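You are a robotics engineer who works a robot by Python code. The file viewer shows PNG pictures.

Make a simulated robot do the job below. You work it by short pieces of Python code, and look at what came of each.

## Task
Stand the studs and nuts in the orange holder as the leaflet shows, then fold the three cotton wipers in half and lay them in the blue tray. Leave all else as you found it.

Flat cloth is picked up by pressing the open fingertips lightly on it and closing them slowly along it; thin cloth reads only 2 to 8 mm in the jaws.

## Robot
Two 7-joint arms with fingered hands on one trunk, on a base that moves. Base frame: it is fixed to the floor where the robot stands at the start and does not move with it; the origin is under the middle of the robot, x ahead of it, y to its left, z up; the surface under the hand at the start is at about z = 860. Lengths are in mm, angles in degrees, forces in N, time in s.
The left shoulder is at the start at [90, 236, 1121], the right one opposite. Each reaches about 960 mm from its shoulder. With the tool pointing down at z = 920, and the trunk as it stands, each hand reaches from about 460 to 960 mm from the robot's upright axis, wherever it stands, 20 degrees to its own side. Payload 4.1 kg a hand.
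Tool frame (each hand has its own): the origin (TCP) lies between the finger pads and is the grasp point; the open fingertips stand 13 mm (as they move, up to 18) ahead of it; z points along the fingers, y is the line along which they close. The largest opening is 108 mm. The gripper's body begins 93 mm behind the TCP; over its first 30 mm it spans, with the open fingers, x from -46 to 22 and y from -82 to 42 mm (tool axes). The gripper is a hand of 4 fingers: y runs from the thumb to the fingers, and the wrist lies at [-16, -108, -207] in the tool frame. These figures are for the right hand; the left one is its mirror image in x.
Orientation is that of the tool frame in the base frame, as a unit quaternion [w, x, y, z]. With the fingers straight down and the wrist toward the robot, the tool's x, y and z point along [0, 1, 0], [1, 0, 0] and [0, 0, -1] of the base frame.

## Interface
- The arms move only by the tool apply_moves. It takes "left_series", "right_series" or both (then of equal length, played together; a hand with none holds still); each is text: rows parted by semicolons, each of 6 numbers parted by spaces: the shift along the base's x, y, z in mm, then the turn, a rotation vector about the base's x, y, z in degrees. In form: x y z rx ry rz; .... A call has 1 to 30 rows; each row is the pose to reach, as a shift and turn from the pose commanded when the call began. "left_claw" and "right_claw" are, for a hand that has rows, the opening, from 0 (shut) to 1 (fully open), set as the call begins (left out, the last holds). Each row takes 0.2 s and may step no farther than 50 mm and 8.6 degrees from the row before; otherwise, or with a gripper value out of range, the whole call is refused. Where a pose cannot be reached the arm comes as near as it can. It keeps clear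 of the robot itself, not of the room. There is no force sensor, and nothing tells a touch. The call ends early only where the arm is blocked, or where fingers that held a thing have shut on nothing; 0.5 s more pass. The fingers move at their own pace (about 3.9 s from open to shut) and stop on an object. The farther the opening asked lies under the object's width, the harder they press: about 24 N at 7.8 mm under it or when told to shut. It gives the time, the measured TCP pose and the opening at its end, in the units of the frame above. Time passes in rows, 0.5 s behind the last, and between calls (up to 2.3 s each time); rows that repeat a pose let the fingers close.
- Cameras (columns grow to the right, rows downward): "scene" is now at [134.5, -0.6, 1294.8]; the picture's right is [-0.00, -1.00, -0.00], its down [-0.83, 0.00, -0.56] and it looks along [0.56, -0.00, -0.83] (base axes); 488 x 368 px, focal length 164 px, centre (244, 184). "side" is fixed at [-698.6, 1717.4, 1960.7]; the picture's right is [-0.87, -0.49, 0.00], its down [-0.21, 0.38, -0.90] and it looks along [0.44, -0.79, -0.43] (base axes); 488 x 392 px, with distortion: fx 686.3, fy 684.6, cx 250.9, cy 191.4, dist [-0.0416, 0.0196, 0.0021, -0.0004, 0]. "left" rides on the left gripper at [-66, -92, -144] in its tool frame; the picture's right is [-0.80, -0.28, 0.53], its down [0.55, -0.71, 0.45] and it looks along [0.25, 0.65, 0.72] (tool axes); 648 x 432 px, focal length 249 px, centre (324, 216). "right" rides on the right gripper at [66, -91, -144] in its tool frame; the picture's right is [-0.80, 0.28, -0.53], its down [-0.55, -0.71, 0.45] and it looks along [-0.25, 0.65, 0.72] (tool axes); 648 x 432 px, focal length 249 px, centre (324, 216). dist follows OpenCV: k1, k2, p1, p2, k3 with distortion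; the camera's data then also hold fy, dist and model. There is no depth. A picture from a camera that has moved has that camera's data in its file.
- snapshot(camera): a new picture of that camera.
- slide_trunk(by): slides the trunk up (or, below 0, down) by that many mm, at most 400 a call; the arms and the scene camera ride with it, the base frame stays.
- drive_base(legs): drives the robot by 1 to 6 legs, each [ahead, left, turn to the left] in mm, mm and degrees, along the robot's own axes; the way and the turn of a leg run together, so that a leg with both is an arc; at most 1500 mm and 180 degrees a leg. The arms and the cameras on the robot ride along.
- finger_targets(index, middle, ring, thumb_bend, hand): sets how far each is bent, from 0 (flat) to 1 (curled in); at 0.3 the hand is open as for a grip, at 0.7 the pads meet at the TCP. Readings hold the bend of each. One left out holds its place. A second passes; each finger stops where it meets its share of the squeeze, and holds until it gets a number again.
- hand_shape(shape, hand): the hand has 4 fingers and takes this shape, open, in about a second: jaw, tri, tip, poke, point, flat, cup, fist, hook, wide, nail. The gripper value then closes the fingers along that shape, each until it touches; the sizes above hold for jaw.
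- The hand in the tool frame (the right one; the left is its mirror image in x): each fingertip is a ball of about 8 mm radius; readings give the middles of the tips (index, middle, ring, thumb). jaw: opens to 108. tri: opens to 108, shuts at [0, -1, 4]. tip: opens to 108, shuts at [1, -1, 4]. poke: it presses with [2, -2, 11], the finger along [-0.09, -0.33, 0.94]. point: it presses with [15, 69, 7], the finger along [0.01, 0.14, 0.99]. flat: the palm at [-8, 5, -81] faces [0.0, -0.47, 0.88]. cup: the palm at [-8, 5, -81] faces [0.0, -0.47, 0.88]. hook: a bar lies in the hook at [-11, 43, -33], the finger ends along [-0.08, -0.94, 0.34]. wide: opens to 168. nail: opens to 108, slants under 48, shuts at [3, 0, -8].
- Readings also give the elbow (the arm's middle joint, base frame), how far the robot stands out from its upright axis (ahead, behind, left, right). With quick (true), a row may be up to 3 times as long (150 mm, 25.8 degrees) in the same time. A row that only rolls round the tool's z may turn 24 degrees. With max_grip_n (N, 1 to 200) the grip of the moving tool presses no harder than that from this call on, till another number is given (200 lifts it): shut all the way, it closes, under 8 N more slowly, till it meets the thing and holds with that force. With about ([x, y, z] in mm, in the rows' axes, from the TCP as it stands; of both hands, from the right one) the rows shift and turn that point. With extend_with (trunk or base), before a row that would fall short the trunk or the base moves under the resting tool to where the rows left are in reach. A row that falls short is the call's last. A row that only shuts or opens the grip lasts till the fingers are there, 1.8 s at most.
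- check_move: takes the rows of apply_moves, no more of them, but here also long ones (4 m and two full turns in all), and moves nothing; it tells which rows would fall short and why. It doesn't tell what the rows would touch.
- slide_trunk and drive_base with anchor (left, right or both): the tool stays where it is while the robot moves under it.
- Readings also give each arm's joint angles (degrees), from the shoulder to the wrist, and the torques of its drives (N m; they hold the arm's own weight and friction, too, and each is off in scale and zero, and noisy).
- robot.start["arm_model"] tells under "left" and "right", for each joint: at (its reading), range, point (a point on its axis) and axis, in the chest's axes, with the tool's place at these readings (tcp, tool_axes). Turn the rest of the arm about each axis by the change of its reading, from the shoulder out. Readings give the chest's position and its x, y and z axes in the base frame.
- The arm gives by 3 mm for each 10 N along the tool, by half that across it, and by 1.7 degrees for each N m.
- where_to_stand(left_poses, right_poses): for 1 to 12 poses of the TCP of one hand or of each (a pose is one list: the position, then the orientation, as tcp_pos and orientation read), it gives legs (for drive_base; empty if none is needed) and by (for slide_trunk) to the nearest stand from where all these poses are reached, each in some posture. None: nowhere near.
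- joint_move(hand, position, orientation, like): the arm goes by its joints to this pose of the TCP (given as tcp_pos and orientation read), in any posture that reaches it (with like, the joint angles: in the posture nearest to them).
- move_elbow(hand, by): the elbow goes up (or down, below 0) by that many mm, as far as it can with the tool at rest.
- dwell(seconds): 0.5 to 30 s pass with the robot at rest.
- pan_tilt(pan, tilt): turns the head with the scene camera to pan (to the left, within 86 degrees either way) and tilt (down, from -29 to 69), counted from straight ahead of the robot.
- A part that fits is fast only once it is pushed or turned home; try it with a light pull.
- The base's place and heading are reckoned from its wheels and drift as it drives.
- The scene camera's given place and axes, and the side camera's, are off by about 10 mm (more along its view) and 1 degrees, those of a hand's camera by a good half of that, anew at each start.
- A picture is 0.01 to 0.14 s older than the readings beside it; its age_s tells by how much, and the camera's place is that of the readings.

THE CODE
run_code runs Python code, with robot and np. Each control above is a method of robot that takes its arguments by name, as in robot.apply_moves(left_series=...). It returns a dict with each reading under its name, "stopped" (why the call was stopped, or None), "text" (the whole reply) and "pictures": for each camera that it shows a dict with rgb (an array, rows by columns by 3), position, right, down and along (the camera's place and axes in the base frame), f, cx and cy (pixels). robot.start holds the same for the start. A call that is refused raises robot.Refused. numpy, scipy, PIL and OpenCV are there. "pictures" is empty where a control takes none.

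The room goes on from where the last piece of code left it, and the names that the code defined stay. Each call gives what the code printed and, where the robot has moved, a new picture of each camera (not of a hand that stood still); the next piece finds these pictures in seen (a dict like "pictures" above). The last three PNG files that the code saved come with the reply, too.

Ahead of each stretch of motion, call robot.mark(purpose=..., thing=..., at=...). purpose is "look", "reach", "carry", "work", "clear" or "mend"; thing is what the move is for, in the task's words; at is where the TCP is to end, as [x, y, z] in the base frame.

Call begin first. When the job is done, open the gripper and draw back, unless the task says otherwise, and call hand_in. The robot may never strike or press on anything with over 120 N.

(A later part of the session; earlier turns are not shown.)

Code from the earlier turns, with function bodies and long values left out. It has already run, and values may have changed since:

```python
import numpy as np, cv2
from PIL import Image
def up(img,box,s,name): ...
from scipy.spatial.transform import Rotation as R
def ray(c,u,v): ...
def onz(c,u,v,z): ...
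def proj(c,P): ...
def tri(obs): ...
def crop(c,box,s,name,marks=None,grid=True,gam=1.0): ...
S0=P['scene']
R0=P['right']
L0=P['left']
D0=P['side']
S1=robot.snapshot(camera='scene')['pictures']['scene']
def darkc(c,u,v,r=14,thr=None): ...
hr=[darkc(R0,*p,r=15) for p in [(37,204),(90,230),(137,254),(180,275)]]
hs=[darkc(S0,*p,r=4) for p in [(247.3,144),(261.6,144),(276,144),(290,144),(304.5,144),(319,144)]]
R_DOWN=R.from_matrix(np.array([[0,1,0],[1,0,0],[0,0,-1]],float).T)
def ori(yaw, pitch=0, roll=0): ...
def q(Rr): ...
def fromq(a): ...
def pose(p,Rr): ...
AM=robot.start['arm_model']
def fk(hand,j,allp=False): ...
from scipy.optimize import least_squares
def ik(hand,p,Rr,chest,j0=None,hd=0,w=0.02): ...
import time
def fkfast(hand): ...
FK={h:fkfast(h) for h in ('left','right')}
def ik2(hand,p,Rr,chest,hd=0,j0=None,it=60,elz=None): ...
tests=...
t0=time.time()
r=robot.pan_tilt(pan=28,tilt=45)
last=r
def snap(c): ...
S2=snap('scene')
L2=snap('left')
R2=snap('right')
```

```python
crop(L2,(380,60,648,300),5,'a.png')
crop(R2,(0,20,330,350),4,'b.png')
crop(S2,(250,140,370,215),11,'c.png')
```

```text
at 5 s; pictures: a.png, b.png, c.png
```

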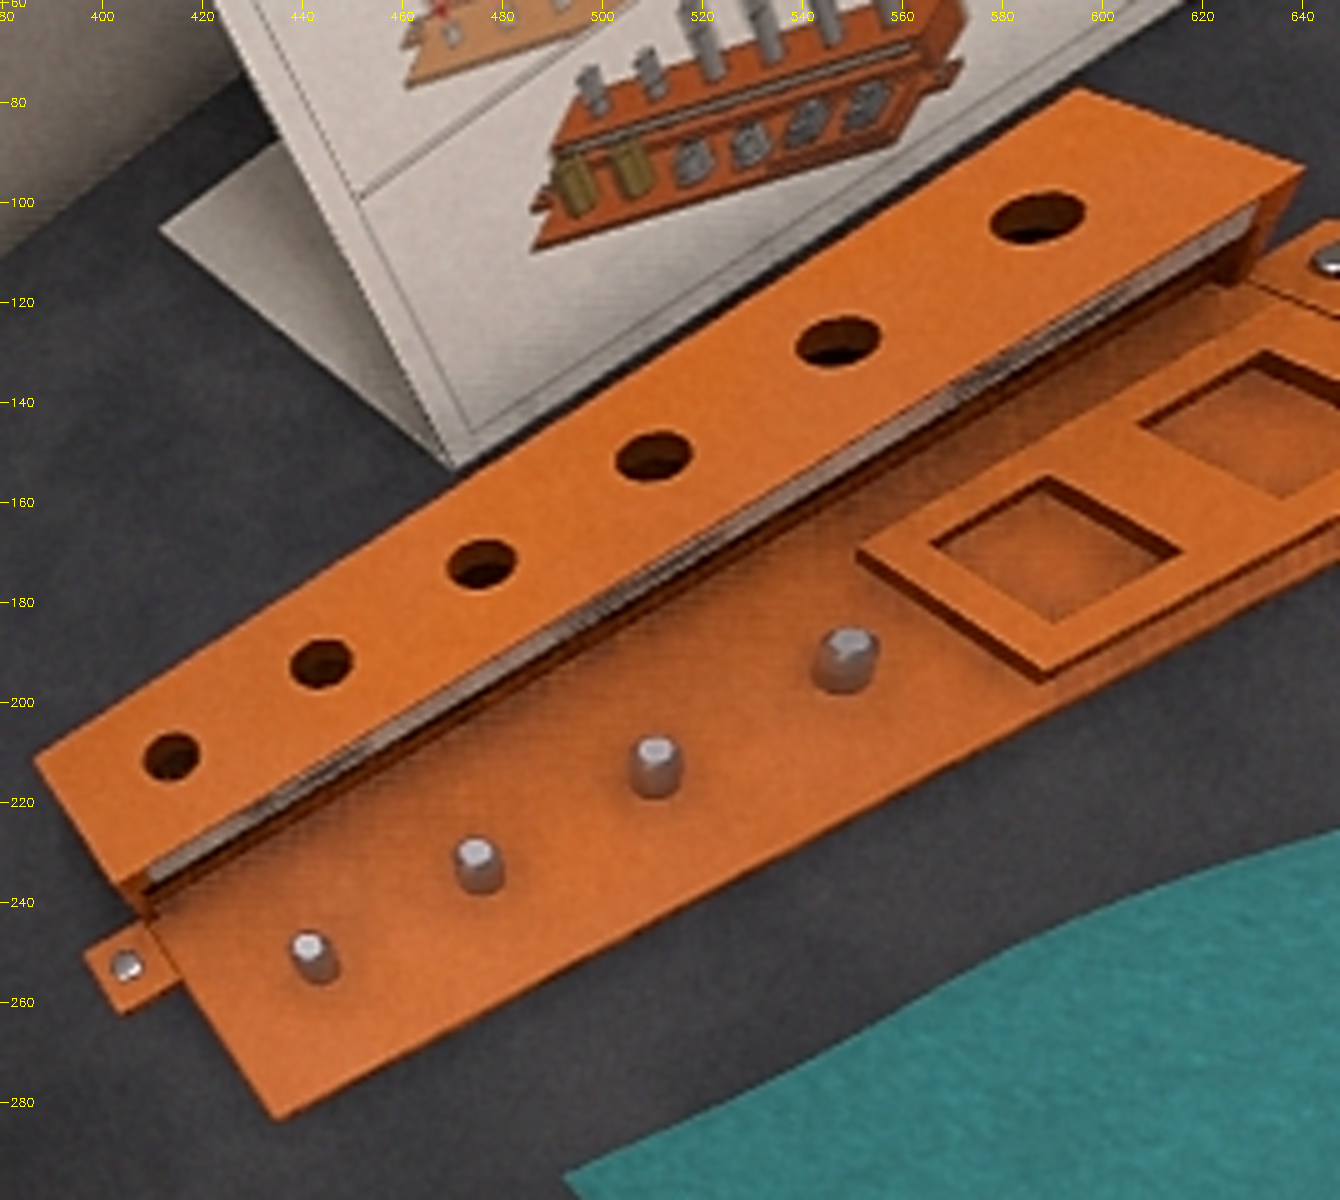

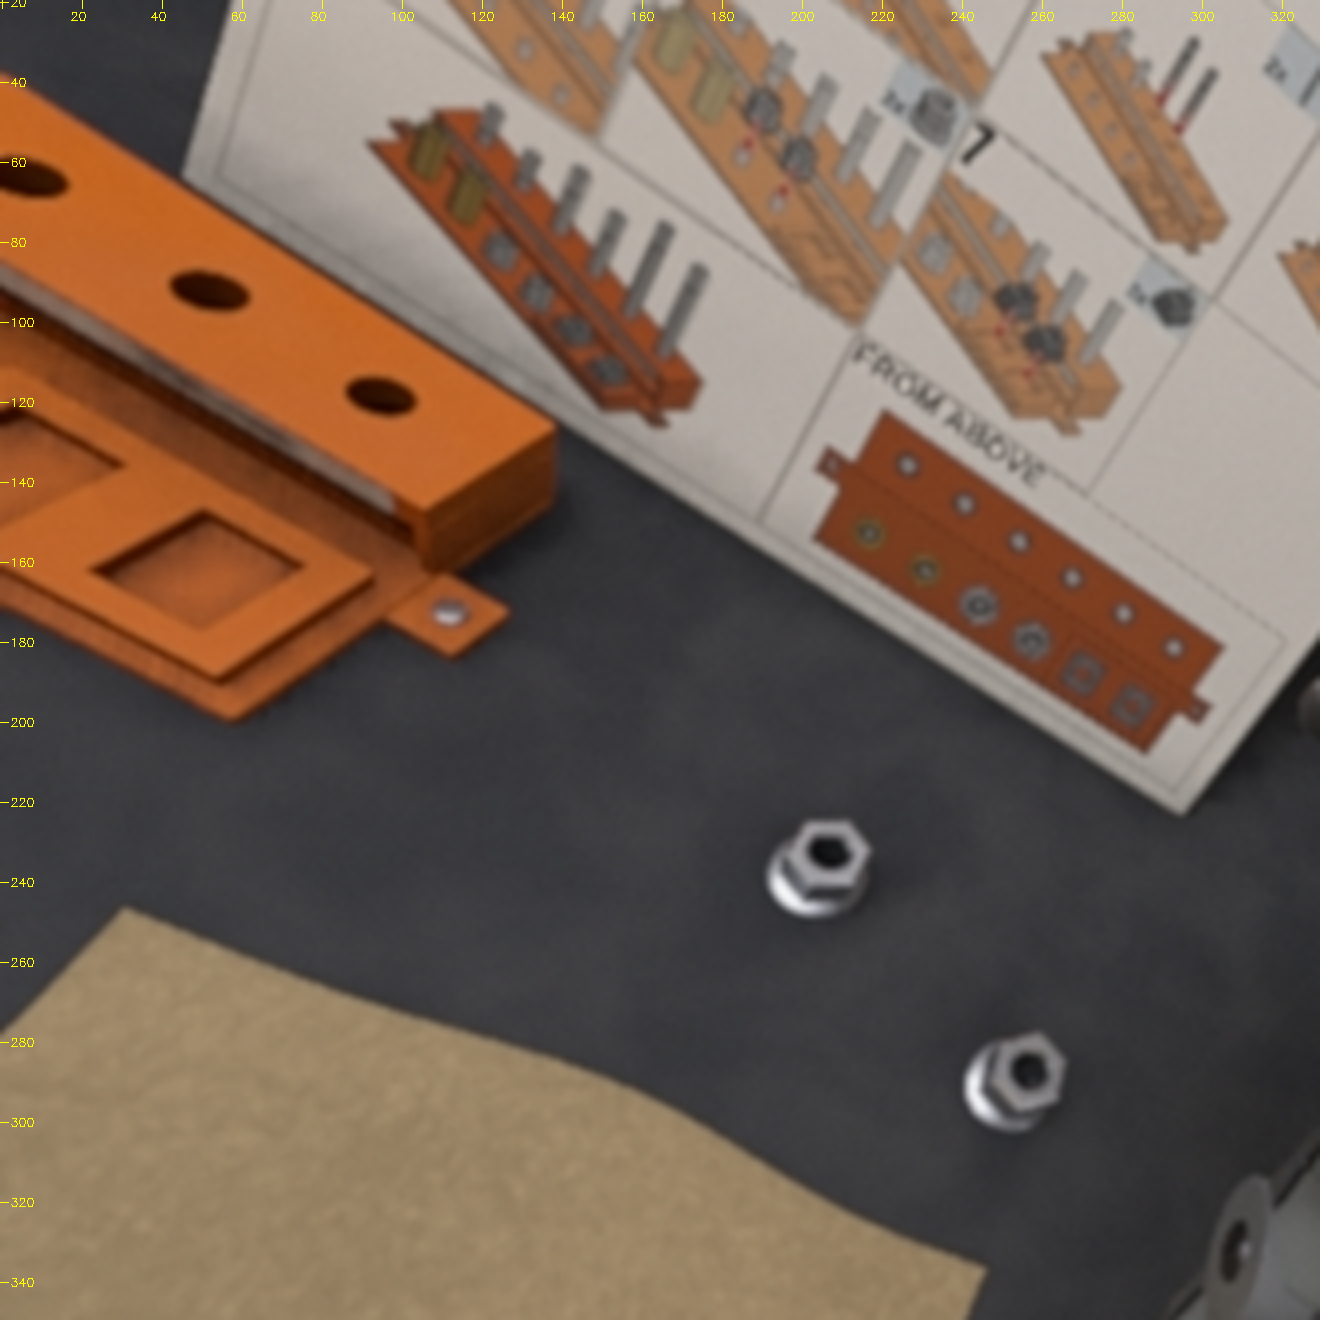

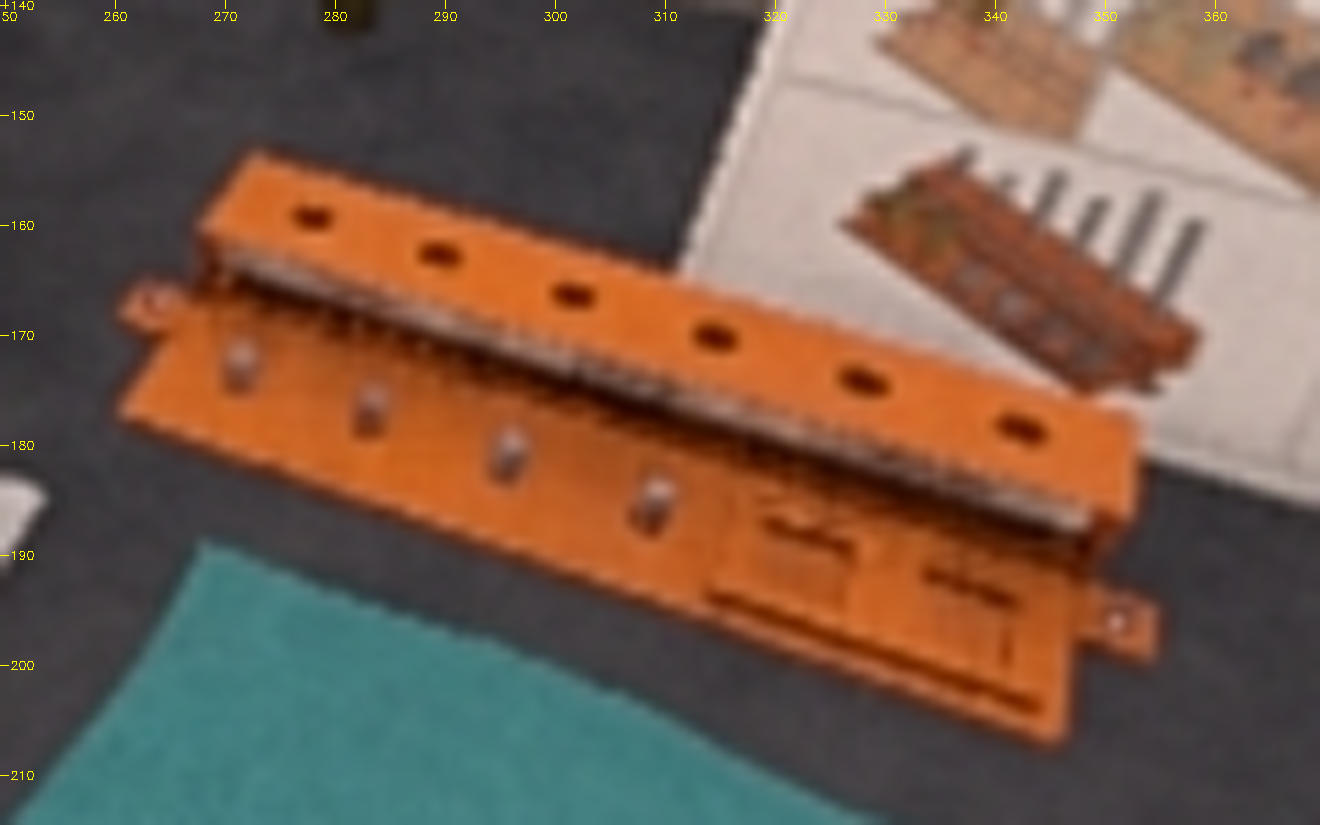

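```python
V={};OBS=[]
def addv(n,c,t,st): V[n]=(c,t,st)
for n,c,t,st in [('S0',S0,'scene',0),('S1',S1,'scene',0),('L0',L0,'left',0),('R0',R0,'right',0),('D0',D0,'side',1),('S2',S2,'scene',1),('L2',L2,'left',1),('R2',R2,'right',1)]: addv(n,c,t,st)
def ob(v,p,u,w,s=0.5):
    global OBS
    OBS=[o for o in OBS if not(o[0]==v and o[1]==p)]
    OBS.append((v,p,float(u),float(w),s))
def holec(c,u,v,r):
    img=c['rgb'].astype(float)[:,:,0];x0=max(int(u)-r,0);y0=max(int(v)-r,0)
    s=img[y0:int(v)+r+1,x0:int(u)+r+1]
    s2=cv2.resize(s,None,fx=8,fy=8,interpolation=cv2.INTER_CUBIC)
    hi=np.percentile(s,70);lo=np.percentile(s,4);thr=(hi+max(lo,0.25*hi))/2
    m=(s2<thr).astype(np.uint8);n,lab,st,ce=cv2.connectedComponentsWithStats(m)
    k=1+np.argmin(np.linalg.norm(ce[1:]-[(u-x0+.5)*8,(v-y0+.5)*8],axis=1))
    return (ce[k][0]+.5)/8-.5+x0,(ce[k][1]+.5)/8-.5+y0
for i,p in enumerate([(414,211),(444,192),(476,172),(510,151),(547,128),(587,103)]): ob('L2',f'h{i+1}',*holec(L2,*p,11),0.25)
for i,p in enumerate([(278,159),(289.4,162.7),(301.6,166.3),(314.5,170),(328,174.2),(342.4,178.6)]): ob('S2',f'h{i+1}',*holec(S2,*p,3),0.25)
for i,p in enumerate(hs): ob('S0',f'h{i+1}',*p,0.2)
for i,p in enumerate(hr): ob('R0',f'h{i+3}',*p,0.25)
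for i,p in enumerate([(139.5,183.5),(155,175.5),(169.7,168.5),(183,162),(195.7,155.5),(208,149.7)]): ob('S1',f'h{i+1}',*holec(S1,*p,3),0.25)
for i,p in enumerate([(176.5,198),(184.7,192.5),(192.4,187.3),(200,182.2),(207.3,177.2),(214.5,172.4)]): ob('D0',f'h{i+1}',*holec(D0,*p,3),0.3)
ob('R2','h5',*holec(R2,52,92,13),.25);ob('R2','h6',*holec(R2,95,118,12),.25)
for v,d in {
 'L2':dict(cLB=(386.3,211.5),cLF=(403.3,236.7),cRB=(595.3,77),cRF=(640.5,93.3),bLF=(435,283.5),tLB=(396.3,250.3),tLF=(404,262),p1=(441,248.7),p2=(474.6,230),p3=(510.7,209.7),p4=(550,187.7),k5LB=(565.3,168.2),k5RB=(589,154.5),k5RF=(616.3,169.7),k6LB=(606.7,144.3),k6RB=(632.5,129.3),lfBL=(470,153.5),lfBk=(411.3,105.5),gFL=(492,295)),
 'L0':dict(cLB=(584,190),cLF=(636.5,225),tLB=(599,246.5),tLF=(621,264)),
 'R0':dict(cRB=(221.3,270),cRF=(195,312),bRF=(148,382),tRB=(208.5,321.7),tRF=(197,341.3),p4=(31,290.3),k5LB=(88,293.7),k5RB=(116.7,306.5),k5LF=(57,326),k5RF=(89.5,339),k6LB=(136,314.7),k6RB=(162.5,326.3),k6LF=(110.5,347.3),k6RF=(140.3,359),lfBL=(117,199.7)),
 'R2':dict(cRB=(138,126),cRF=(106,146.5),bRF=(58,199.3),tRB=(127,172),tRF=(112.5,183.5),k6LB=(50.3,146.7),k6RB=(75.5,160.5),k6LF=(21.7,162),k5RB=(31,135.5),lfBR=(295,223.3),yFL=(30.5,246),yFR=(246.3,336.5),f1=(206.7,232.3),f2=(256.7,287.3)),
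 'S0':dict(cLB=(237.3,138.5),cLF=(237,149.7),cRB=(327,138.5),cRF=(331.5,149.7),bRF=(332.7,172.5),bLF=(237,172.5)),
 'S2':dict(cLB=(272.5,153.2),cRB=(353,177.8),bLF=(260,177),bRF=(346.3,207.2),gFL=(268,188.7)),
 }.items():
    for p,uv in d.items(): ob(v,p,*uv,0.5)
def montage(items,name,r=10,s=9,cols=7,gam=1.0):
    # items: (label,cam,u,v)
    W=(2*r+1)*s;rows=(len(items)+cols-1)//cols;M=np.zeros((rows*(W+4),cols*(W+4),3),np.uint8)
    for k,(lb,c,u,v) in enumerate(items):
        A=np.array([[1/s,0,u-(W/2-.5)/s],[0,1/s,v-(W/2-.5)/s]])
        im=cv2.warpAffine(c['rgb'],A,(W,W),flags=cv2.INTER_CUBIC|cv2.WARP_INVERSE_MAP)
        if gam!=1: im=(255*(im/255.)**gam).astype(np.uint8)
        cv2.drawMarker(im,(W//2,W//2),(0,255,0),cv2.MARKER_CROSS,9,1);cv2.putText(im,lb,(2,12),0,0.42,(255,255,0),1)
        M[(k//cols)*(W+4):(k//cols)*(W+4)+W,(k%cols)*(W+4):(k%cols)*(W+4)+W]=im
    Image.fromarray(M).save(name)
def subpix(c,u,v,w=3):
    g=cv2.cvtColor(c['rgb'],cv2.COLOR_RGB2GRAY).astype(np.float32)
    p=cv2.cornerSubPix(g,np.array([[[u,v]]],np.float32),(w,w),(-1,-1),(3,30,0.01))[0,0]
    return p if np.linalg.norm(p-[u,v])<2.5 else np.array([u,v])
cand={'S0':dict(wFL=(156.5,186),wFR=(235,184.5),wNL=(126,275.5),wNR=(231.5,274),gFL=(253,184),gFR=(332,187.5),gNL=(249.5,271.5),gNR=(357,278.5),yFL=(344.5,186.5),yFR=(422,184.5),yNL=(384,278),lfTL=(290,42),lfBR=(390,141)),
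'S1':dict(wFL=(37.5,301),wFR=(148.5,230.5),wNR=(192.5,320),gFL=(168,217.5),gFR=(237,179),gNL=(208.5,302),gNR=(288,236),yFL=(245,173),yFR=(288.5,144),yNL=(302,222),lfTL=(123,72.5),lfBR=(256,123.5)),
'S2':dict(wFL=(202.5,166.5),wFR=(254,184.5),wNL=(157.5,207),wNR=(217,238),gFR=(337.5,218),gNL=(230.5,243),gNR=(318,296),yFL=(352,222.5),yFR=(454.5,258.5),yNL=(347,312),lfTL=(339,91.5),lfBR=(434.5,204.5)),
'L2':dict(wFR=(452,319),wFL=(304,391)),'L0':dict(lfBk=(554,58)),'R2':dict(lfTR=(409,73)),'D0':dict(wFL=(163,257),wNL=(233.5,278.5),lfTR=(209,87),lfBR=(241.3,152))}
it=[]
for v,d in cand.items():
    for p,uv in d.items():
        u=subpix(V[v][0],*uv);ob(v,p,*u,0.5);it.append((v+p,V[v][0],*u))
montage(it,'a.png',r=7,s=10,cols=9)
```

```text
at 5 s; pictures: a.png
```

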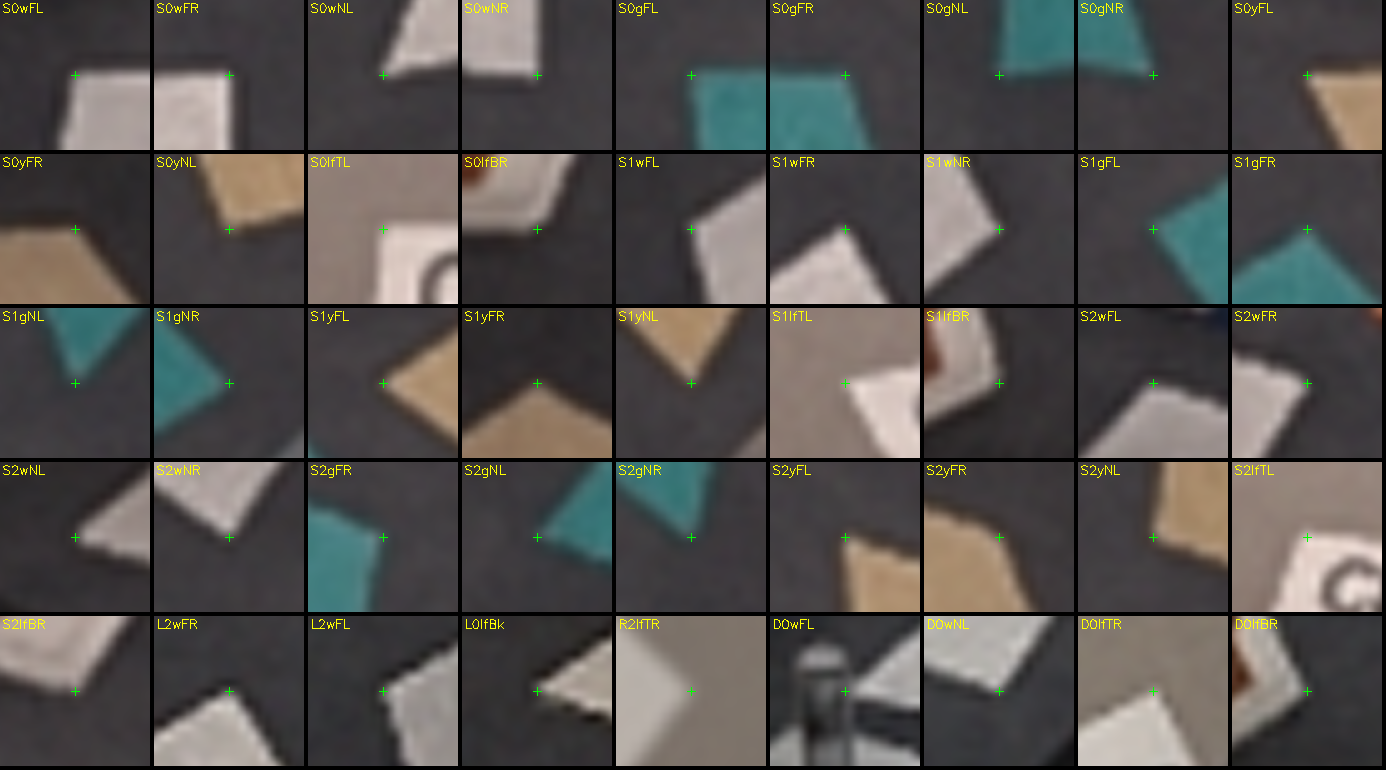

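```python
for n,a,b in [('BNL',(52,249),(185.5,293.7)),('BNR',(98.5,249.3),(207,275)),('BFL',(89.5,188.3),(135.5,277)),('BNRb',(109,252.5),(207.5,285))]:
    ob('S0',n,*a);ob('D0',n,*b)
ob('S0','BFR',127,188.3)
for n,a,b in [('LNL',(16,220),(180.3,249)),('MNR',(65,226.3),(191.7,252.5)),('SML',(69.5,209.7),(165,267.5)),('LMR',(63,194),(175,235.3)),('MFL',(70,182.5),(148.5,254)),('SFR',(102,190),(160.3,253.3))]:
    ob('S0',n,*a,0.7);ob('D0',n,*b,0.7)
TYPES=['scene','left','right','side']
SIG={'scene':(10,1),'side':(10,1),'left':(5,.6),'right':(5,.6)}
ZG={'top':['h1','h2','h3','h4','h5','h6','cLB','cLF','cRB','cRF'],'cloth':['wFL','wFR','wNL','wNR','gFL','gFR','gNL','gNR','yFL','yFR','yNL'],'plate':['bLF','bRF','tLB','tLF','tRB','tRF'],'peg':['p1','p2','p3','p4'],'pk':['k5LB','k5RB','k5LF','k5RF','k6LB','k6RB','k6LF','k6RF'],'blk':['BNL','BNR','BFL','BFR'],'fl':['f1','f2'],'S':['SML','SFR'],'M':['MNR','MFL'],'L':['LNL','LMR']}
CAL={t:np.zeros(6) for t in TYPES};ODO={};PT={};VW={};ZV={}
REF=1;FIX={};EXTRA=[]
def corr(c,t,st=None,cal=None,odo=None,vw=None):
    cal=CAL[t] if cal is None else cal
    M=np.c_[c['right'],c['down'],c['along']]
    U,_,Vt=np.linalg.svd(M);M=U@Vt
    p=np.array(c['position'])+M@cal[:3];M=M@cv2.Rodrigues(np.radians(cal[3:]))[0]
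    if vw is not None:
        p=p+vw[:3];M=cv2.Rodrigues(np.radians(vw[3:]))[0]@M
    if odo is None and st is not None and st!=REF: odo=ODO.get(st)
    if odo is not None:
        Z=cv2.Rodrigues(np.radians([0,0,odo[2]]))[0];p=Z@p+[odo[0],odo[1],0];M=Z@M
    o=dict(c);o.update(position=p,right=M[:,0],down=M[:,1],along=M[:,2],cx=c['cx']-.5,cy=c['cy']-.5)
    return o
def cam(n): 
    c,t,st=V[n];return corr(c,t,st,vw=VW.get(n))
def BA(verbose=True):
    names=sorted({o[1] for o in OBS});sts=sorted({v[2] for v in V.values()}-{REF});vs=sorted({o[0] for o in OBS});gs=[g for g in ZG if any(n in names for n in ZG[g])]
    for n in names:
        if n not in PT:
            o=[(cam(a[0]),a[2],a[3]) for a in OBS if a[1]==n]
            PT[n]=tri(o)[0] if len(o)>1 else onz(*o[0],880)
    x0=np.r_[np.concatenate([CAL[t] for t in TYPES]),np.concatenate([ODO.get(s,np.zeros(3)) for s in sts]),np.concatenate([VW.get(v,np.zeros(6)) for v in vs]),[ZV.get(g,880) for g in gs],np.concatenate([PT[n] for n in names])]
    i1=24;i2=i1+3*len(sts);i3=i2+6*len(vs);i4=i3+len(gs);ix={n:i for i,n in enumerate(names)}
    by={v:[o for o in OBS if o[0]==v] for v in vs}
    arr={v:(np.array([ix[o[1]] for o in by[v]]),np.array([o[2:4] for o in by[v]]),np.array([o[4] for o in by[v]])) for v in vs}
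    gi={g:np.array([ix[n] for n in ZG[g] if n in ix]) for g in gs}
    def f(x,det=False):
        X=x[i4:].reshape(-1,3);res=[];D={}
        for k,v in enumerate(vs):
            c,t,st=V[v];ti=TYPES.index(t);vw=x[i2+6*k:i2+6*k+6]
            cc=corr(c,t,cal=x[6*ti:6*ti+6],odo=None if st==REF else x[i1+3*sts.index(st):][:3],vw=vw)
            idx,uv,s=arr[v];e=proj(cc,X[idx])-uv;D[v]=e
            e=e/s[:,None];e=e/(1+(e**2).sum(1,keepdims=True)/9)**.25
            res.append(e.ravel());res.append(vw/([.5]*3+[.07]*3))
        for ti,t in enumerate(TYPES): res.append(x[6*ti:6*ti+6]/np.repeat(SIG[t],3))
        res.append((x[i1:i2].reshape(-1,3)/[6,6,.5]).ravel())
        for k,g in enumerate(gs): res.append((X[gi[g],2]-x[i3+k])/(0.5 if g=='cloth' else 0.15))
        for fn in EXTRA: res.append(np.atleast_1d(fn(lambda n:X[ix[n]])))
        return D if det else np.concatenate(res)
    s=least_squares(f,x0,method='trf',x_scale='jac',max_nfev=25);x=s.x
    for ti,t in enumerate(TYPES): CAL[t]=x[6*ti:6*ti+6]
    for k,st in enumerate(sts): ODO[st]=x[i1+3*k:i1+3*k+3]
    for k,v in enumerate(vs): VW[v]=x[i2+6*k:i2+6*k+6]
    for k,g in enumerate(gs): ZV[g]=x[i3+k]
    C=np.linalg.pinv(s.jac.T@s.jac);sd=np.sqrt(np.diag(C))
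    global PSD
    PSD={n:sd[i4+3*i:i4+3*i+3] for n,i in ix.items()}
    for n,i in ix.items(): PT[n]=x[i4+3*i:i4+3*i+3]
    if verbose:
        print('cost',s.cost,len(s.fun)-len(x))
        for ti,t in enumerate(TYPES): print(t,CAL[t],'+-',sd[6*ti:6*ti+6])
        print(ODO,{g:round(z,1) for g,z in ZV.items()})
        D=f(x,True)
        for v in vs:
            print(v,'rms',np.sqrt((D[v]**2).mean()).round(2),VW[v],[(o[1],e.round(1)) for o,e in zip(by[v],D[v]) if np.linalg.norm(e)>2.5*o[4]])
def show(*ns):
    for n in ns: print(n,PT[n].round(1),'+-',PSD[n].round(1))
EXTRA.append(lambda X:np.concatenate([(X(f'h{i}')-2*X(f'h{i+1}')+X(f'h{i+2}'))/.1 for i in range(1,5)]))
t0=time.time();BA();print(time.time()-t0)
show(*sorted(PT))
```

```text
cost 25.234837095242415 212
scene [ -1.77 -16.25  -1.01  -0.16  -0.76  -0.55] +- [1.32 2.48 2.52 0.15 0.17 0.18]
left [ 1.74 -1.55  3.37 -0.58  0.18 -0.3 ] +- [2.67 2.72 2.92 0.3  0.28 0.2 ]
right [1.16 5.13 0.67 0.1  0.07 0.46] +- [3.01 2.67 3.03 0.26 0.27 0.2 ]
side [ 2.12 -1.91  2.43 -0.04 -0.38  0.  ] +- [7.79 6.73 8.96 0.16 0.21 0.32]
{0: array([ 1.01, -0.01,  0.03])} {'top': np.float64(907.8), 'cloth': np.float64(868.2), 'plate': np.float64(871.4), 'peg': np.float64(889.9), 'pk': np.float64(879.8), 'blk': np.float64(902.3), 'fl': np.float64(-19991.2), 'S': np.float64(944.6), 'M': np.float64(977.6), 'L': np.float64(1018.9)}
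D0 rms 0.34 [-0.   -0.01  0.    0.   -0.    0.  ] []
L0 rms 0.12 [-0.01 -0.07 -0.01 -0.01  0.01  0.  ] []
L2 rms 0.14 [ 0.04  0.06 -0.02  0.   -0.    0.  ] []
R0 rms 0.19 [ 0.11  0.06 -0.06  0.01 -0.01  0.  ] []
R2 rms 0.2 [-0.14 -0.1   0.04 -0.01  0.01 -0.01] []
S0 rms 0.17 [-0.09  0.03 -0.05 -0.01  0.02 -0.01] []
S1 rms 0.09 [-0.01 -0.02  0.09 -0.   -0.01 -0.  ] []
S2 rms 0.19 [ 0.1   0.05  0.01  0.01 -0.    0.02] []
2.679197311401367
BFL [396.2 456.3 902.3] +- [3.4 3.7 3.5]
BFR [397.9 347.  902.3] +- [3.4 3.6 3.5]
BNL [227.7 454.  902.3] +- [3.  3.5 3.5]
BNR [228.7 344.7 902.3] +- [2.7 3.1 3.5]
BNRb [228.6 344.2 866.6] +- [2.7 3.1 3.7]
LMR [ 311.2  372.2 1018.9] +- [3.  3.6 3.4]
LNL [ 255.6  425.1 1018.9] +- [2.9 3.8 3.4]
MFL [365.6 428.9 977.6] +- [3.3 3.8 3.5]
MNR [257.9 372.2 977.6] +- [2.9 3.5 3.5]
SFR [366.5 373.8 944.6] +- [3.2 3.6 3.5]
SML [310.9 426.2 944.6] +- [3.2 3.7 3.5]
bLF [483.1  29.3 871.4] +- [2.9 2.5 3.6]
bRF [ 486.1 -288.4  871.4] +- [2.8 2.4 3.6]
cLB [606.3  30.9 907.8] +- [3.4 2.8 3.5]
cLF [552.4  30.2 907.8] +- [3.1 2.6 3.5]
cRB [ 609.1 -287.8  907.8] +- [3.4 2.7 3.5]
cRF [ 555.5 -288.4  907.7] +- [3.1 2.5 3.5]
f1 [ 10450.5   1461.2 -19991.2] +- [117.7 103.7  32.4]
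f2 [  8348.5  -4553.  -19991.2] +- [114.2 101.8  32.4]
gFL [440.4 -22.2 868.2] +- [2.6 2.2 3.6]
gFR [ 429.8 -270.7  868.2] +- [2.8 2.3 3.6]
gNL [190.1  -8.6 868.2] +- [1.8 1.7 3.6]
gNR [ 179.3 -256.7  868.3] +- [1.7 1.7 3.6]
h1 [579.9  -4.  907.8] +- [3.2 2.6 3.5]
h2 [580.3 -53.8 907.8] +- [3.2 2.5 3.5]
h3 [ 580.7 -103.6  907.8] +- [3.2 2.5 3.5]
h4 [ 581.1 -153.4  907.8] +- [3.2 2.5 3.5]
h5 [ 581.5 -203.2  907.8] +- [3.2 2.5 3.5]
h6 [ 581.8 -253.   907.8] +- [3.2 2.6 3.5]
k5LB [ 533.3 -189.   879.8] +- [3.  2.4 3.6]
k5LF [ 500.2 -189.3  879.8] +- [2.9 2.3 3.6]
k5RB [ 533.5 -218.   879.8] +- [3.  2.4 3.6]
k5RF [ 500.4 -218.6  879.8] +- [2.9 2.3 3.6]
k6LB [ 533.6 -238.9  879.8] +- [3.  2.4 3.6]
k6LF [ 500.6 -239.2  879.8] +- [2.9 2.3 3.6]
k6RB [ 533.9 -268.   879.9] +- [3.  2.5 3.6]
k6RF [ 500.7 -268.9  879.8] +- [2.9 2.4 3.6]
lfBL [ 639.5 -132.2  870.3] +- [3.6 2.7 3.9]
lfBR [ 642.4 -551.5  869.6] +- [4.2 3.6 4.1]
lfBk [ 829.5 -130.7  870. ] +- [5.2 3.7 4.7]
lfTL [ 798.  -132.9 1126.8] +- [11.8  3.6  4.4]
lfTR [ 793.2 -550.9 1128.6] +- [5.9 3.9 3.7]
p1 [515.5  -4.4 889.9] +- [3.  2.5 3.6]
p2 [515.6 -54.1 889.9] +- [3.  2.4 3.6]
p3 [ 516.  -103.9  889.9] +- [3.  2.4 3.6]
p4 [ 516.5 -154.2  889.9] +- [2.9 2.3 3.6]
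tLB [556.1  52.  871.4] +- [3.2 2.7 3.6]
tLF [532.7  51.7 871.4] +- [3.1 2.6 3.6]
tRB [ 559.4 -310.   871.4] +- [3.2 2.6 3.6]
tRF [ 535.5 -310.2  871.4] +- [3.1 2.5 3.6]
wFL [429.9 284.5 868.3] +- [3.  3.  3.5]
wFR [436.6  36.6 868.2] +- [2.6 2.3 3.6]
wNL [179.2 281.  868.1] +- [2.4 2.8 3.5]
wNR [185.4  32.6 868.2] +- [1.8 1.8 3.6]
yFL [ 432.9 -309.7  868.4] +- [2.6 2.3 3.6]
yFR [ 443.5 -558.9  868.1] +- [3.  3.  3.6]
yNL [ 181.  -317.5  868.3] +- [1.8 1.8 3.6]
at 5 s; pictures: none, as the robot has not moved
```

```python
from scipy.spatial.transform import Slerp
del ZG['fl'];OBS=[o for o in OBS if o[1] not in('f1','f2')];PT.pop('f1');PT.pop('f2')
def cur(h): return np.array(last[h+'_tcp_pos'],float),fromq(last[h+'_orientation'])
def plan(p0,R0_,wps,v=45,w=7.5,rad=30,acc=18,vend=None):
    Ps=[np.array(p0,float)]+[np.array(p,float) for p,_ in wps];Rs=[R0_]
    for _,r_ in wps: Rs.append(Rs[-1] if r_ is None else r_)
    n=len(Ps);sl=Slerp(np.arange(n),R.concatenate(Rs))
    K=np.c_[np.array(Ps),np.arange(n)]
    pts=[K[0]]
    for i in range(1,n-1):
        a,b,c=K[i-1],K[i],K[i+1];la=max(np.linalg.norm((b-a)[:3]),1e-6);lc=max(np.linalg.norm((c-b)[:3]),1e-6)
        A=b+(a-b)*min(rad/la,.5);C=b+(c-b)*min(rad/lc,.5)
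        pts+=list(np.linspace(pts[-1],A,30)[1:])
        pts+=[(1-t)**2*A+2*t*(1-t)*b+t*t*C for t in np.linspace(0,1,20)[1:]]
    pts+=list(np.linspace(pts[-1],K[-1],30)[1:]);pts=np.array(pts)
    rr=sl(np.clip(pts[:,3],0,n-1))
    ds=np.maximum(np.linalg.norm(np.diff(pts[:,:3],axis=0),axis=1),np.degrees((rr[1:]*rr[:-1].inv()).magnitude())*v/w)+1e-9
    s=np.r_[0,np.cumsum(ds)];L=s[-1]
    g=np.linspace(0,L,400);ve=acc*.5 if vend is None else vend
    vel=np.minimum(v,np.minimum(np.sqrt((acc*.5)**2+2*acc*g),np.sqrt(ve**2+2*acc*(L-g)*(1 if vend is None else .4))))
    T=np.r_[0,np.cumsum(np.diff(g)/(.5*(vel[1:]+vel[:-1])))];N=max(1,int(np.ceil(T[-1])))
    def rows(N):
        ss=np.interp(np.linspace(0,T[-1],N+1)[1:],T,g)
        X=np.array([np.interp(ss,s,pts[:,k]) for k in range(4)]).T
        return np.c_[X[:,:3]-p0,np.degrees((sl(np.clip(X[:,3],0,n-1))*R0_.inv()).as_rotvec())]
    return N,rows
def ser(rows): return '; '.join(' '.join(f'{x:.2f}' for x in r) for r in rows)
def brief(r,hs=('left','right')):
    print('t',r['t'],'stopped',r['stopped'])
    for h in hs:
        Rr=fromq(r[h+'_orientation']);e=(Rr*R_DOWN.inv()).as_rotvec(degrees=True)
        print(h,r[h+'_tcp_pos'],'rot',e.round(1),'w',r[h+'_grip_width'],'tips',r[h+'_fingertips'],'elbow',r[h+'_elbow'],'j',r[h+'_joint angles'])
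def go(L=None,Rt=None,lc=None,rc=None,hold=0,check=False,grip=None,quiet=False,**kw):
    global last
    pl={}
    for h,wp in (('left',L),('right',Rt)):
        if wp is not None: pl[h]=plan(*cur(h),wp,**kw)
    N=max(p[0] for p in pl.values());args={}
    for h,p in pl.items():
        rows=p[1](N);rows=np.vstack([rows]+[rows[-1:]]*hold);args[h+'_series']=ser(rows)
    if check:
        print(N,robot.check_move(**args)['text']);return
    if lc is not None: args['left_claw']=float(lc)
    if rc is not None: args['right_claw']=float(rc)
    if grip is not None: args['max_grip_n']=grip
    last=robot.apply_moves(**args)
    if not quiet or last['stopped']: brief(last,list(pl))
    return last
def rel(h,rows,claw=None,grip=None,quiet=False,**kw):
    global last
    args={h+'_series':ser([list(r)+[0]*(6-len(r)) for r in rows])}
    if claw is not None: args[h+'_claw']=float(claw)
    if grip is not None: args['max_grip_n']=grip
    last=robot.apply_moves(**args,**kw)
    if not quiet or last['stopped']: brief(last,[h])
    return last
go(L=[((375,365,1075),ori(-50))],check=True)
robot.mark(purpose='reach',thing='short stud',at=[366,374,932])
last=robot.hand_shape(shape='tri',hand='left');brief(last,['left'])
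r=go(L=[((375,365,1075),ori(-50))],lc=0.33)
print(r['text'])
L3=snap('left');S3=snap('scene');D3=snap('side');st3=last
crop(L3,(0,0,648,432),2,'a.png');crop(S3,(100,50,260,210),8,'b.png');crop(D3,(100,130,260,310),7,'c.png')
```

```text
9 every row is in reach
left fingertips at the last pose, as now bent (base frame): [[406.0, 313.0, 1072.0], [421.0, 324.0, 1072.0], [435.0, 336.0, 1076.0], [340.0, 417.0, 1074.0]]
t 6.0 stopped None
left [458.6, 82.3, 1109.7] rot [0. 0. 0.] w 105.4 tips [[-9.9, 60.4, 4.8], [9.8, 61.2, 4.3], [26.7, -7.9, -54.5], [7.0, -60.8, 2.7]] elbow [198.0, 349.9, 1136.0] j [64.4, 71.1, -27.4, 129.1, 74.7, -101.2, 64.1]
t 8.9 stopped None
left [373.5, 365.4, 1075.8] rot [ -0.2   0.  -49.9] w 38.1 tips [[-8.9, 25.6, 3.6], [10.4, 25.5, 3.6], [26.8, -7.8, -60.2], [2.2, -26.4, 2.7]] elbow [22.0, 422.0, 1104.1] j [15.9, 85.7, 21.8, 96.4, 112.7, -96.1, -30.2]
t: 8.9
left_tcp_pos: [373.5, 365.4, 1075.8]
left_orientation: [0.001, 0.939, 0.343, -0.001]
left_grip_width: 38.1
left_shape: tri
left_bend: [0.57, 0.57, 0.95, 0.55]
left_fingertips: [[-8.9, 25.6, 3.6], [10.4, 25.5, 3.6], [26.8, -7.8, -60.2], [2.2, -26.4, 2.7]]
left_joint angles: [15.9, 85.7, 21.8, 96.4, 112.7, -96.1, -30.2]
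left_joint torques: [15.88, 17.84, 5.47, 1.03, -0.34, 0.68, -0.05]
left_elbow: [22.0, 422.0, 1104.1]
right_tcp_pos: [465.2, -533.1, 1087.1]
right_orientation: [0.0, 0.707, 0.707, 0.0]
right_grip_width: 107.9
right_shape: jaw
right_bend: [0.3, 0.3, 0.3, 0.3]
right_fingertips: [[8.7, 60.9, 4.2], [-10.8, 61.8, 4.1], [-27.1, 62.4, 0.8], [-6.8, -61.5, 1.8]]
right_joint angles: [66.7, 84.1, -36.0, 104.5, -98.7, 83.6, -143.1]
right_joint torques: [15.4, 9.83, 9.14, -1.67, 0.41, -0.75, 0.13]
right_elbow: [135.0, -774.0, 1182.0]
left joints allow a turn about the tool's z of: [50.0, -210.0]
trunk travel left (down, up): [-616.0, 324.0]
robot x, y, heading: [-117.4, -197.5, -0.1]
stands out: [660.0, 290.0, 710.0, 650.0]
chest position: [-114.6, -195.3, 1108.3]
chest axes: [[1.0, -0.0003, -0.003], [0.0003, 1.0, -0.0006], [0.003, 0.0006, 1.0]]
head pan, tilt: [27.9, 45.0]
at 9 s; pictures: scene, left, side, a.png, b.png, c.png
```

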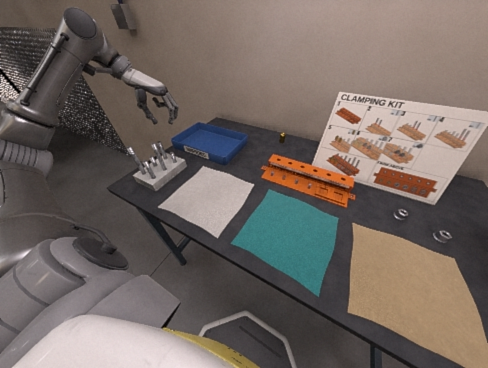

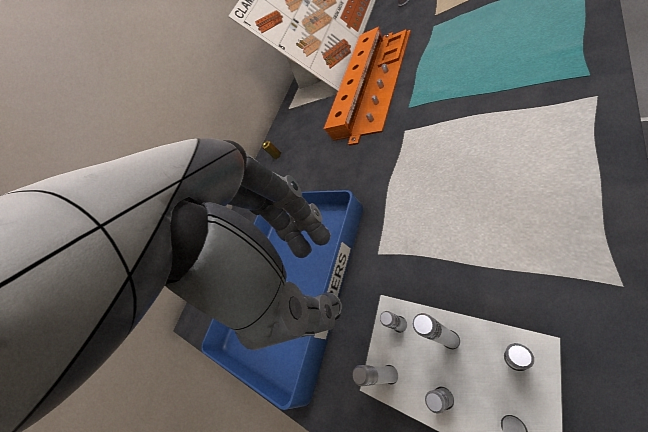

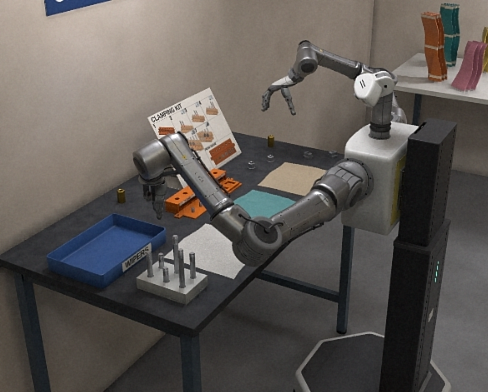

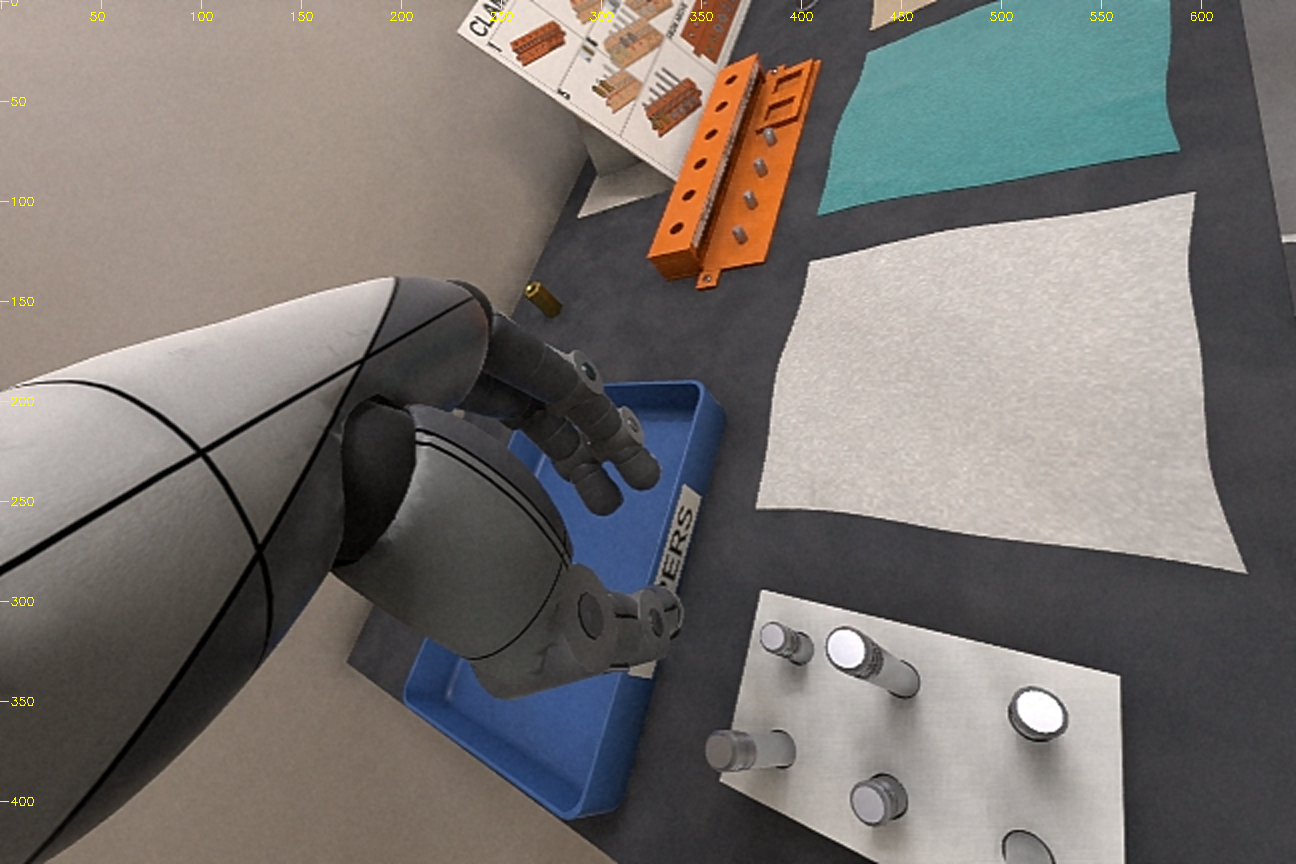

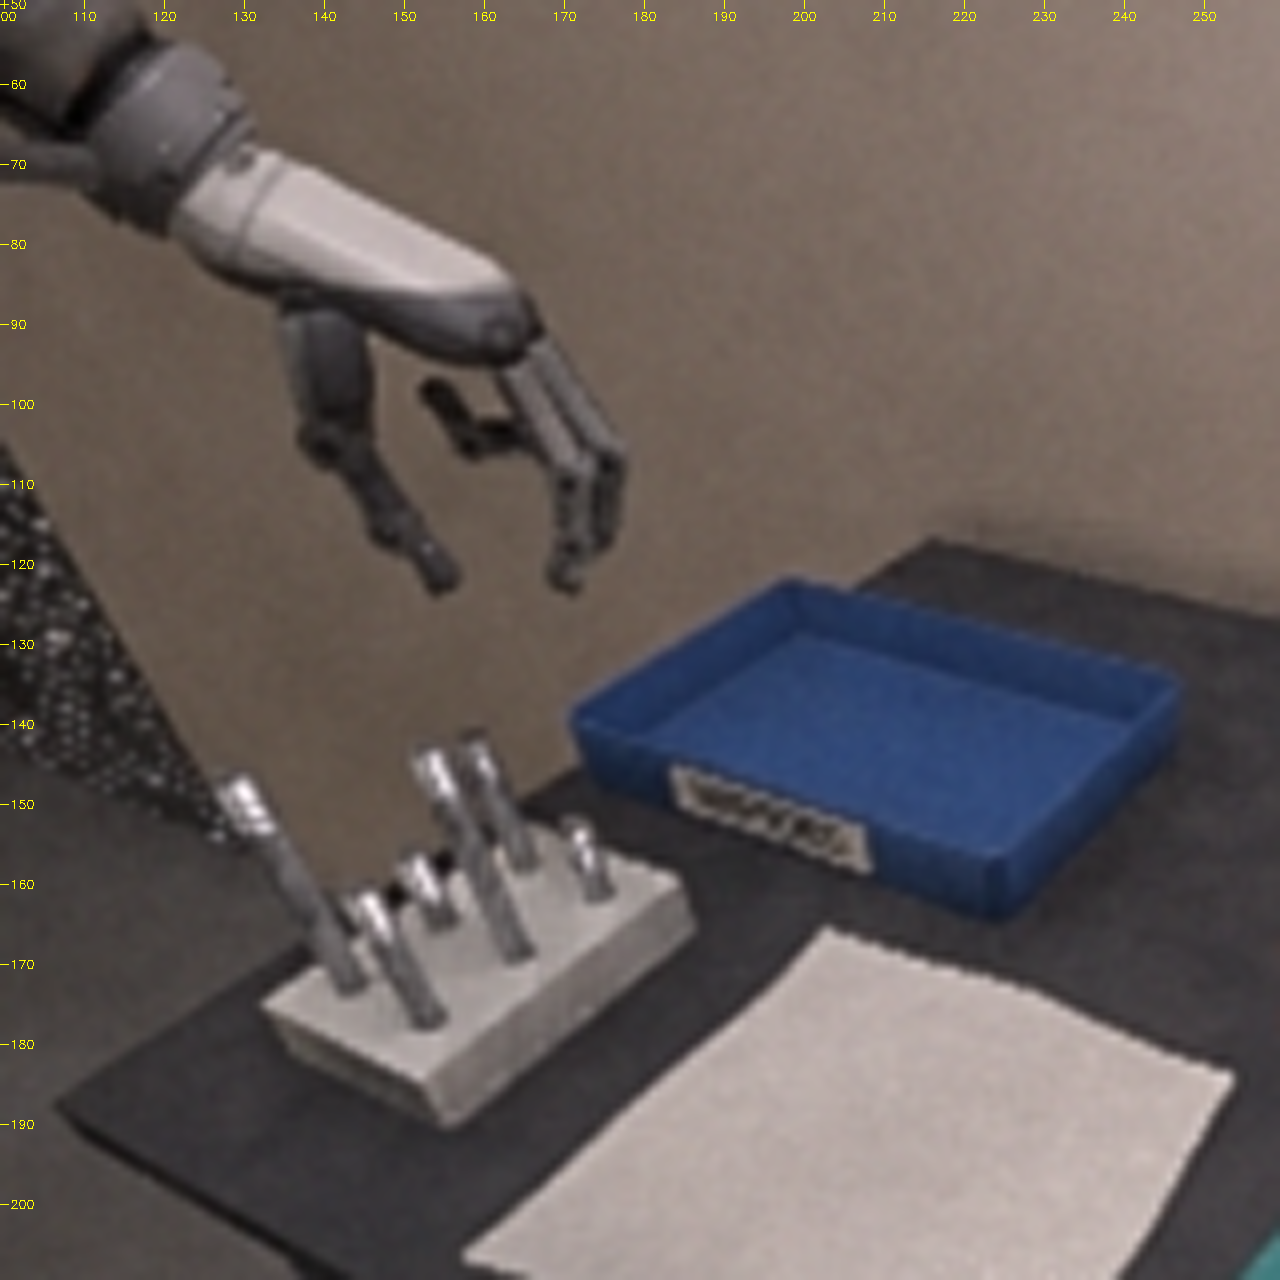

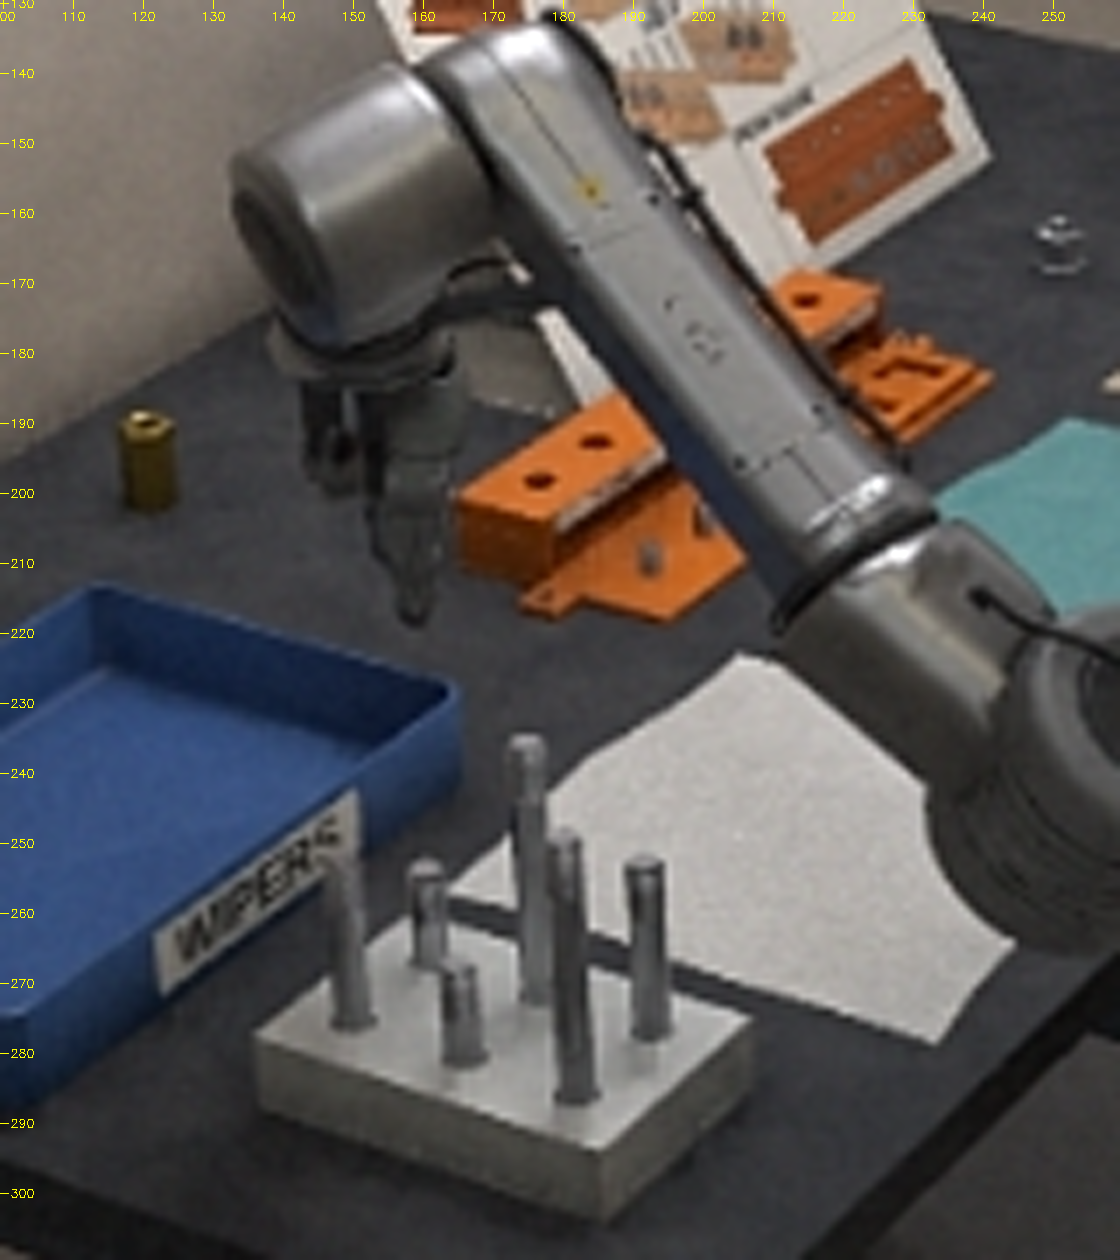

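```python
addv('L3',L3,'left',1);addv('S3',S3,'scene',1);addv('D3',D3,'side',1)
def tipsw(st,h):
    return np.array(st[h+'_tcp_pos'])+fromq(st[h+'_orientation']).apply(np.array(st[h+'_fingertips']))
it=[]
for p,uv in dict(wFL=(378,254),wFR=(404,130.5),wNR=(597,96),wNL=(623.5,286),gFL=(408.5,107),gNL=(589.5,75),gFR=(434,25.5),yFL=(434.5,15),BFR=(380.5,294.7),BNR=(560,337.5),BFL=(359.5,390),lfBk=(289,108.5),lfTL=(228,16),bLF=(382.5,130.5),cLB=(323.5,128.5)).items():
    u=subpix(L3,*uv);ob('L3',p,*u,0.4);it.append((p,L3,*u))
for i,p in enumerate([(338,114),(344,97),(349.7,81.3),(355,67),(360.5,53),(365.5,40)]):
    u=holec(L3,*p,5);ob('L3',f'h{i+1}',*u,0.25);it.append((f'h{i+1}',L3,*u))
montage(it,'a.png',r=7,s=10,cols=9)
crop(L3,(340,290,570,432),6,'b.png',marks=proj(cam('L3'),[PT[n] for n in ['SFR','SML','MFL','MNR','LMR']]))
crop(L3,(270,190,360,340),8,'c.png',marks=proj(cam('L3'),tipsw(st3,'left')),gam=.6)
print(proj(cam('S3'),tipsw(st3,'left')),proj(cam('D3'),tipsw(st3,'left')))
```

```text
[[170.31 122.04]
 [170.91 119.67]
 [154.75  99.44]
 [154.89 121.77]] [[160.1  208.38]
 [153.26 208.99]
 [146.37 194.37]
 [157.25 216.9 ]]
at 9 s; pictures: a.png, b.png, c.png
```

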